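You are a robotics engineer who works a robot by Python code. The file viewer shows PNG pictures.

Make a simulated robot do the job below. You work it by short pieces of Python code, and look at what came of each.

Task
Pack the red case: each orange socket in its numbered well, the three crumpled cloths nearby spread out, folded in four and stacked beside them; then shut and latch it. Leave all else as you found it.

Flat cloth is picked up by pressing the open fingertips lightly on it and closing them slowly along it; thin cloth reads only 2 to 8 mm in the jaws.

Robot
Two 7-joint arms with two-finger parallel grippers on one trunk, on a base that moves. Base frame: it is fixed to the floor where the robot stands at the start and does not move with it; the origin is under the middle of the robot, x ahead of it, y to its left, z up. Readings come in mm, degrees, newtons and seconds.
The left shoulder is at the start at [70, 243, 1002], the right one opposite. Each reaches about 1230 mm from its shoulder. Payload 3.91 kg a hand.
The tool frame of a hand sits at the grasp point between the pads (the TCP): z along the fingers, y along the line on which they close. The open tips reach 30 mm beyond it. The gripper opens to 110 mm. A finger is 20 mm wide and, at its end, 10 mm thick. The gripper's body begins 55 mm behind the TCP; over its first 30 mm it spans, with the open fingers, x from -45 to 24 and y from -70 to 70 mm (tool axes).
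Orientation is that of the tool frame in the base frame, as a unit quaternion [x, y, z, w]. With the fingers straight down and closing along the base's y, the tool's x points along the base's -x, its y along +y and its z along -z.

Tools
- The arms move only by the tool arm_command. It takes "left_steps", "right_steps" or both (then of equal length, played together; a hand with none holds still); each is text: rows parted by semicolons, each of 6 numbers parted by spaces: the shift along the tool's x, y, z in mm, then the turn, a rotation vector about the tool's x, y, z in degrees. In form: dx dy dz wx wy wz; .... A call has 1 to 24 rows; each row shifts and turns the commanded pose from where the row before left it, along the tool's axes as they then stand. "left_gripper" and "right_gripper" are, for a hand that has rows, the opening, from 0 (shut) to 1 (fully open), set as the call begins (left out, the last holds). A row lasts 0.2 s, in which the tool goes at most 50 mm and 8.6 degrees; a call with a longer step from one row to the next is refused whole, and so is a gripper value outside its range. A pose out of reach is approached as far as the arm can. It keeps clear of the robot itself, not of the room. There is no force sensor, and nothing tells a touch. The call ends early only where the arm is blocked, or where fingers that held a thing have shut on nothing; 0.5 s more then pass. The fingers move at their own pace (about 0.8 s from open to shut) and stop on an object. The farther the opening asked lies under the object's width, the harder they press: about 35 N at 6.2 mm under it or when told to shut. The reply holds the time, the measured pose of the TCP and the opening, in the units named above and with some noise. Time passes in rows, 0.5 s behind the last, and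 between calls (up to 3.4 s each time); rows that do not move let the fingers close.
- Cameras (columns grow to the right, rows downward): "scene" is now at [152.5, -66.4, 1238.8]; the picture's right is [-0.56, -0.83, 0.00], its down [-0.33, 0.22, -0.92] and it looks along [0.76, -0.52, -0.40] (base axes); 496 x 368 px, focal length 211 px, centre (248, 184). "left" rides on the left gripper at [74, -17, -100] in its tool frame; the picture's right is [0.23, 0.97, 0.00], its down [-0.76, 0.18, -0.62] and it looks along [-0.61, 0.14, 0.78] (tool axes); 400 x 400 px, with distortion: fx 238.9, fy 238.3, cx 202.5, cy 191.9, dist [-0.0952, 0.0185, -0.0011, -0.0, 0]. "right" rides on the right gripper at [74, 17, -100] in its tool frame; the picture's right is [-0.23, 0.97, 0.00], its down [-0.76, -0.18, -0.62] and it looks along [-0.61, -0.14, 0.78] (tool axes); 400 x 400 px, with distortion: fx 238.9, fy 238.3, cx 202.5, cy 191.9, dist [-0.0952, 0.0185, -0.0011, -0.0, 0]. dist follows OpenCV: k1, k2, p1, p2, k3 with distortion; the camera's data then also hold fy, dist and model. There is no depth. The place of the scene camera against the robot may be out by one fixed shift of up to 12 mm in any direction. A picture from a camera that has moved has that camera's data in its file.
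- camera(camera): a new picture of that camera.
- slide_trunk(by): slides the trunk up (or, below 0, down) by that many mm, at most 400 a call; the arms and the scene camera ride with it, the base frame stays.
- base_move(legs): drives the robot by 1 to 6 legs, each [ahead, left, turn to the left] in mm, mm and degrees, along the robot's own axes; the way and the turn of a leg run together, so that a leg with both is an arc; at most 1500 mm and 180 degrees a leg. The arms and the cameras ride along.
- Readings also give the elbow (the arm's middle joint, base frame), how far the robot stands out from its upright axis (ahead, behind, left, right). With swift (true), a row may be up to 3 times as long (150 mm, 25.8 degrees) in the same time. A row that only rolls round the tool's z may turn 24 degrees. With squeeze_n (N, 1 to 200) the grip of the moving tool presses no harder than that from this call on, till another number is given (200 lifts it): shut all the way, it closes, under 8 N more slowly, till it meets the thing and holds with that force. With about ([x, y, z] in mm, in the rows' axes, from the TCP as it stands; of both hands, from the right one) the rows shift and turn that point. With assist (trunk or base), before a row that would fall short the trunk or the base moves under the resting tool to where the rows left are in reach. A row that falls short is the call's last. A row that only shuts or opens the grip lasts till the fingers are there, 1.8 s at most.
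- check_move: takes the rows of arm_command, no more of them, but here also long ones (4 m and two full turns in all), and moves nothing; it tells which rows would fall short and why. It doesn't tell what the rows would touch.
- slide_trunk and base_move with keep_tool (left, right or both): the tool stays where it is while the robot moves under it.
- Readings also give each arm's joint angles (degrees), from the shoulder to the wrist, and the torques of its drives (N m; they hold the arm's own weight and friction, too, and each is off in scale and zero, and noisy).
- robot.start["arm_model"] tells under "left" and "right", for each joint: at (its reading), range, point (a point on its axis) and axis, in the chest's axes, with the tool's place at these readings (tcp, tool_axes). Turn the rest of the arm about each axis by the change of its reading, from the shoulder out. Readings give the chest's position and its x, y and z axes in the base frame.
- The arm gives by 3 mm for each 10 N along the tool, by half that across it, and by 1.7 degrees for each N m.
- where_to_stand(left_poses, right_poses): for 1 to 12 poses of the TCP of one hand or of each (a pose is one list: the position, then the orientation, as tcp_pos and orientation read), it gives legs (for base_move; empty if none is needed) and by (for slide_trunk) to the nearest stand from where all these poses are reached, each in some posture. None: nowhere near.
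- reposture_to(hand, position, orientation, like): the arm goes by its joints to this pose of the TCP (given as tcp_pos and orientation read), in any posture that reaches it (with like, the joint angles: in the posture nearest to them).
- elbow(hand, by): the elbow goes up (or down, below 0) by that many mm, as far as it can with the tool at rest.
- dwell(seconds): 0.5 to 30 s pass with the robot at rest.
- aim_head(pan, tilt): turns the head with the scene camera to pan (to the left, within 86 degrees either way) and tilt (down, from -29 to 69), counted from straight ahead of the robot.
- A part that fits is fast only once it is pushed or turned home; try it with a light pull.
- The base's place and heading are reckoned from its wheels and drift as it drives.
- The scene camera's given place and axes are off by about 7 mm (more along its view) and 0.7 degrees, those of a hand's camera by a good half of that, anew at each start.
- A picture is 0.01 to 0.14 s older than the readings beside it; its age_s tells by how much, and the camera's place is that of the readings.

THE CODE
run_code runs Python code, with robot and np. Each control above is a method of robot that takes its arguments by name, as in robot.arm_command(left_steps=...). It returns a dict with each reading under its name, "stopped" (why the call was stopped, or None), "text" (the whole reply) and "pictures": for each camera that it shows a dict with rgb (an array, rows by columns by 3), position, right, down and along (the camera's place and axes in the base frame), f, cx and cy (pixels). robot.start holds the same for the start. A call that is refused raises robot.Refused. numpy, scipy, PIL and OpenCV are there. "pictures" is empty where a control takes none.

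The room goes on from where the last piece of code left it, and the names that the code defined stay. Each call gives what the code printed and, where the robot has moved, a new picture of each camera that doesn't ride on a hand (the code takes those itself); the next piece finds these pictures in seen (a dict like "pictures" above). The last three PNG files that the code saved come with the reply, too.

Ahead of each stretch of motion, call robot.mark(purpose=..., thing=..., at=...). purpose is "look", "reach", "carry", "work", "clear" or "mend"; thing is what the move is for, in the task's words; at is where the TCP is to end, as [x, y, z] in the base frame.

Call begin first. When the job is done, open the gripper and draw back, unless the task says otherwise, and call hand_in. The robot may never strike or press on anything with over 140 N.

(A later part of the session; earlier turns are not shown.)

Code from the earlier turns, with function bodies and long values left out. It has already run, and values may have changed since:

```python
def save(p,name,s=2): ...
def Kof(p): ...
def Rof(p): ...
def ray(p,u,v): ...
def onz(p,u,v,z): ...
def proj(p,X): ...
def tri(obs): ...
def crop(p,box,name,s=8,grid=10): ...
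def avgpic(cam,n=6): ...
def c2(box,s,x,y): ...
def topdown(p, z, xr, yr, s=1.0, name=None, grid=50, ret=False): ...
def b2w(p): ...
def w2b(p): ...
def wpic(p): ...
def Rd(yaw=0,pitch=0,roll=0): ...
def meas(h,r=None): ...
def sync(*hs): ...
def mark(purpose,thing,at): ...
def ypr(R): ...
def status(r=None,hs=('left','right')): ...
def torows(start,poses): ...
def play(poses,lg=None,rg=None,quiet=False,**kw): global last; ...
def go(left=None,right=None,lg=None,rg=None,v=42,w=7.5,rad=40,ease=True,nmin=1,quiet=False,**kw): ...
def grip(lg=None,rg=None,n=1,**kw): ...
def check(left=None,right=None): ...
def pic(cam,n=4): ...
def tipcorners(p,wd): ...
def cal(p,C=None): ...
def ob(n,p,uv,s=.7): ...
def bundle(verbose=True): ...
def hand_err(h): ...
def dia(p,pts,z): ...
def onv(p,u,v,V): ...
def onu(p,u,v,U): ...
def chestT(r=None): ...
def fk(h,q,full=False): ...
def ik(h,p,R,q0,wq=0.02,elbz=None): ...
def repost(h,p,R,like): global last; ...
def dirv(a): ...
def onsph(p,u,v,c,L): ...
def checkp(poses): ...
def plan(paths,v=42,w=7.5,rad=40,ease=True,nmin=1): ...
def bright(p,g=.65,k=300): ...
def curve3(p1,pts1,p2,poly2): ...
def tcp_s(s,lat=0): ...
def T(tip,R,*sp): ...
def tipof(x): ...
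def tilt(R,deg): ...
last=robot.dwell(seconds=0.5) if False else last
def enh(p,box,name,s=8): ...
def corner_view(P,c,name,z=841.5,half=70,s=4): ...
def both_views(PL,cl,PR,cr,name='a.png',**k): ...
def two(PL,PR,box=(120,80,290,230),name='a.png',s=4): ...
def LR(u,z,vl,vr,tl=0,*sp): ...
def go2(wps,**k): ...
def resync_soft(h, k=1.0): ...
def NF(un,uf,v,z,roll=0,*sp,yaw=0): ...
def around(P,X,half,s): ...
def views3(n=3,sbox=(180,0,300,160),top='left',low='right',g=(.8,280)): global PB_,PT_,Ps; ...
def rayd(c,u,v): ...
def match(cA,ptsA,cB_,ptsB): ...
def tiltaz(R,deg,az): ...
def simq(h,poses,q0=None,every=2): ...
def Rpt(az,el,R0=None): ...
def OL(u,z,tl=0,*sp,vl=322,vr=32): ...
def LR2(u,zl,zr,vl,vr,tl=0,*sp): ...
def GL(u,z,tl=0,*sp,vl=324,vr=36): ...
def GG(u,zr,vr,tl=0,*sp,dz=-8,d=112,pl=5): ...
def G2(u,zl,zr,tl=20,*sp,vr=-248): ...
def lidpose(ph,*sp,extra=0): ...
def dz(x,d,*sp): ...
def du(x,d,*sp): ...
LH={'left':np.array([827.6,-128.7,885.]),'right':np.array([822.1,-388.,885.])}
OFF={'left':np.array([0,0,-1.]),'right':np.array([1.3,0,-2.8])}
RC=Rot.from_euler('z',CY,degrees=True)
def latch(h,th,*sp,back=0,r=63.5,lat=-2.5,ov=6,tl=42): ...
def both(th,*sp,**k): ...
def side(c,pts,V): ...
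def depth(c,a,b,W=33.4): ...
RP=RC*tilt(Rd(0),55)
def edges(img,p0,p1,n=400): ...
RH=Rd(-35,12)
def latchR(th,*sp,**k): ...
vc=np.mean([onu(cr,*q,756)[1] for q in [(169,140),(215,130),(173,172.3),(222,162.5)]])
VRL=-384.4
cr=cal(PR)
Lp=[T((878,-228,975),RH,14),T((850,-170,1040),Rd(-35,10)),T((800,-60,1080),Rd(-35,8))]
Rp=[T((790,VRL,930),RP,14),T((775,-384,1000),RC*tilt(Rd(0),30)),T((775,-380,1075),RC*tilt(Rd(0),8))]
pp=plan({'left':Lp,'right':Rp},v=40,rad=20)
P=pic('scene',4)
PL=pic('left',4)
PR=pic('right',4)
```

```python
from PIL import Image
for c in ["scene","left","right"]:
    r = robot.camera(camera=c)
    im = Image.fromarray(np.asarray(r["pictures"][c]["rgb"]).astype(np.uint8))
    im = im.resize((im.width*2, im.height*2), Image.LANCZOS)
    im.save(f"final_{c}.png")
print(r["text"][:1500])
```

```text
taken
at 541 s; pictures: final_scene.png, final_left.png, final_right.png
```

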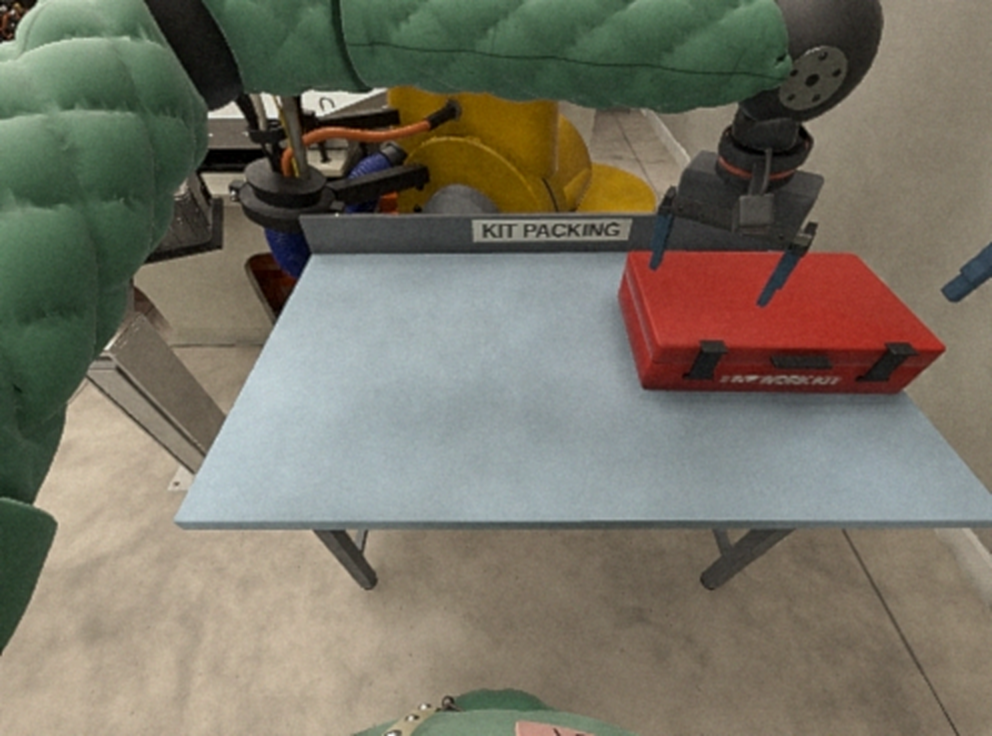

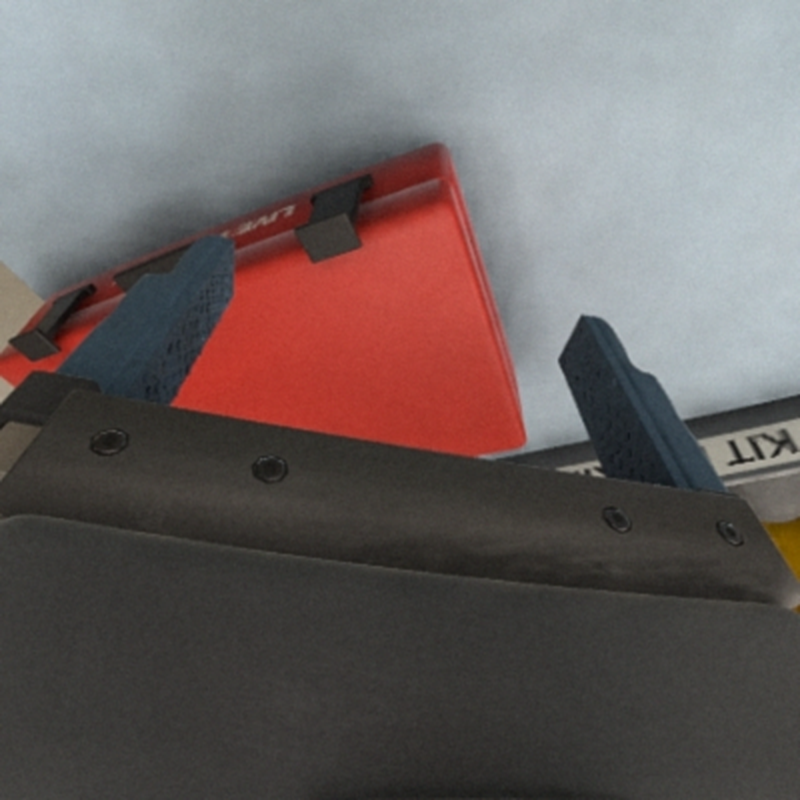

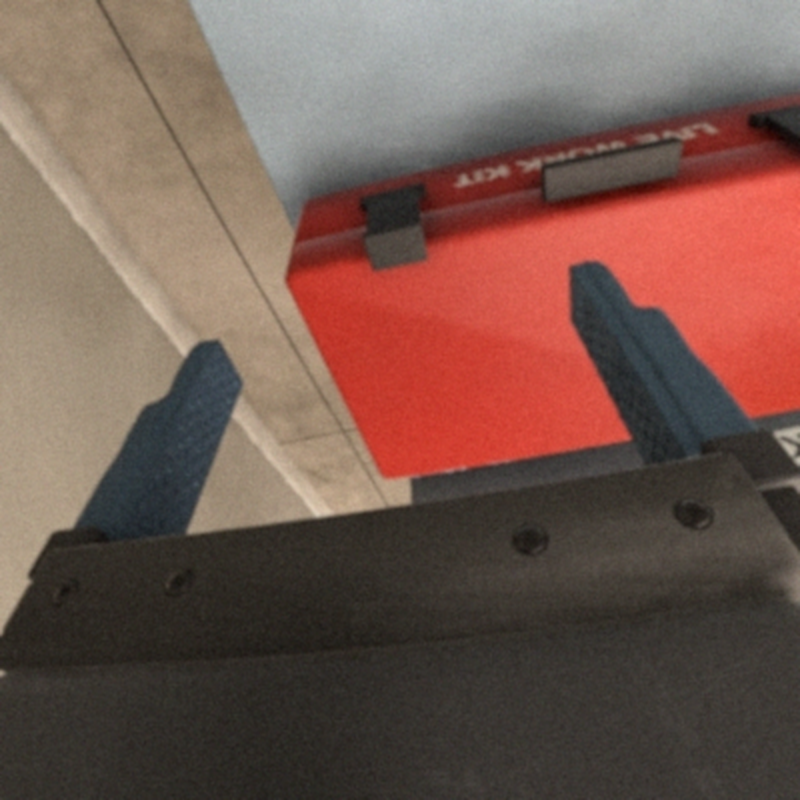

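Request:
hand_in()

```text
Handed in.
```

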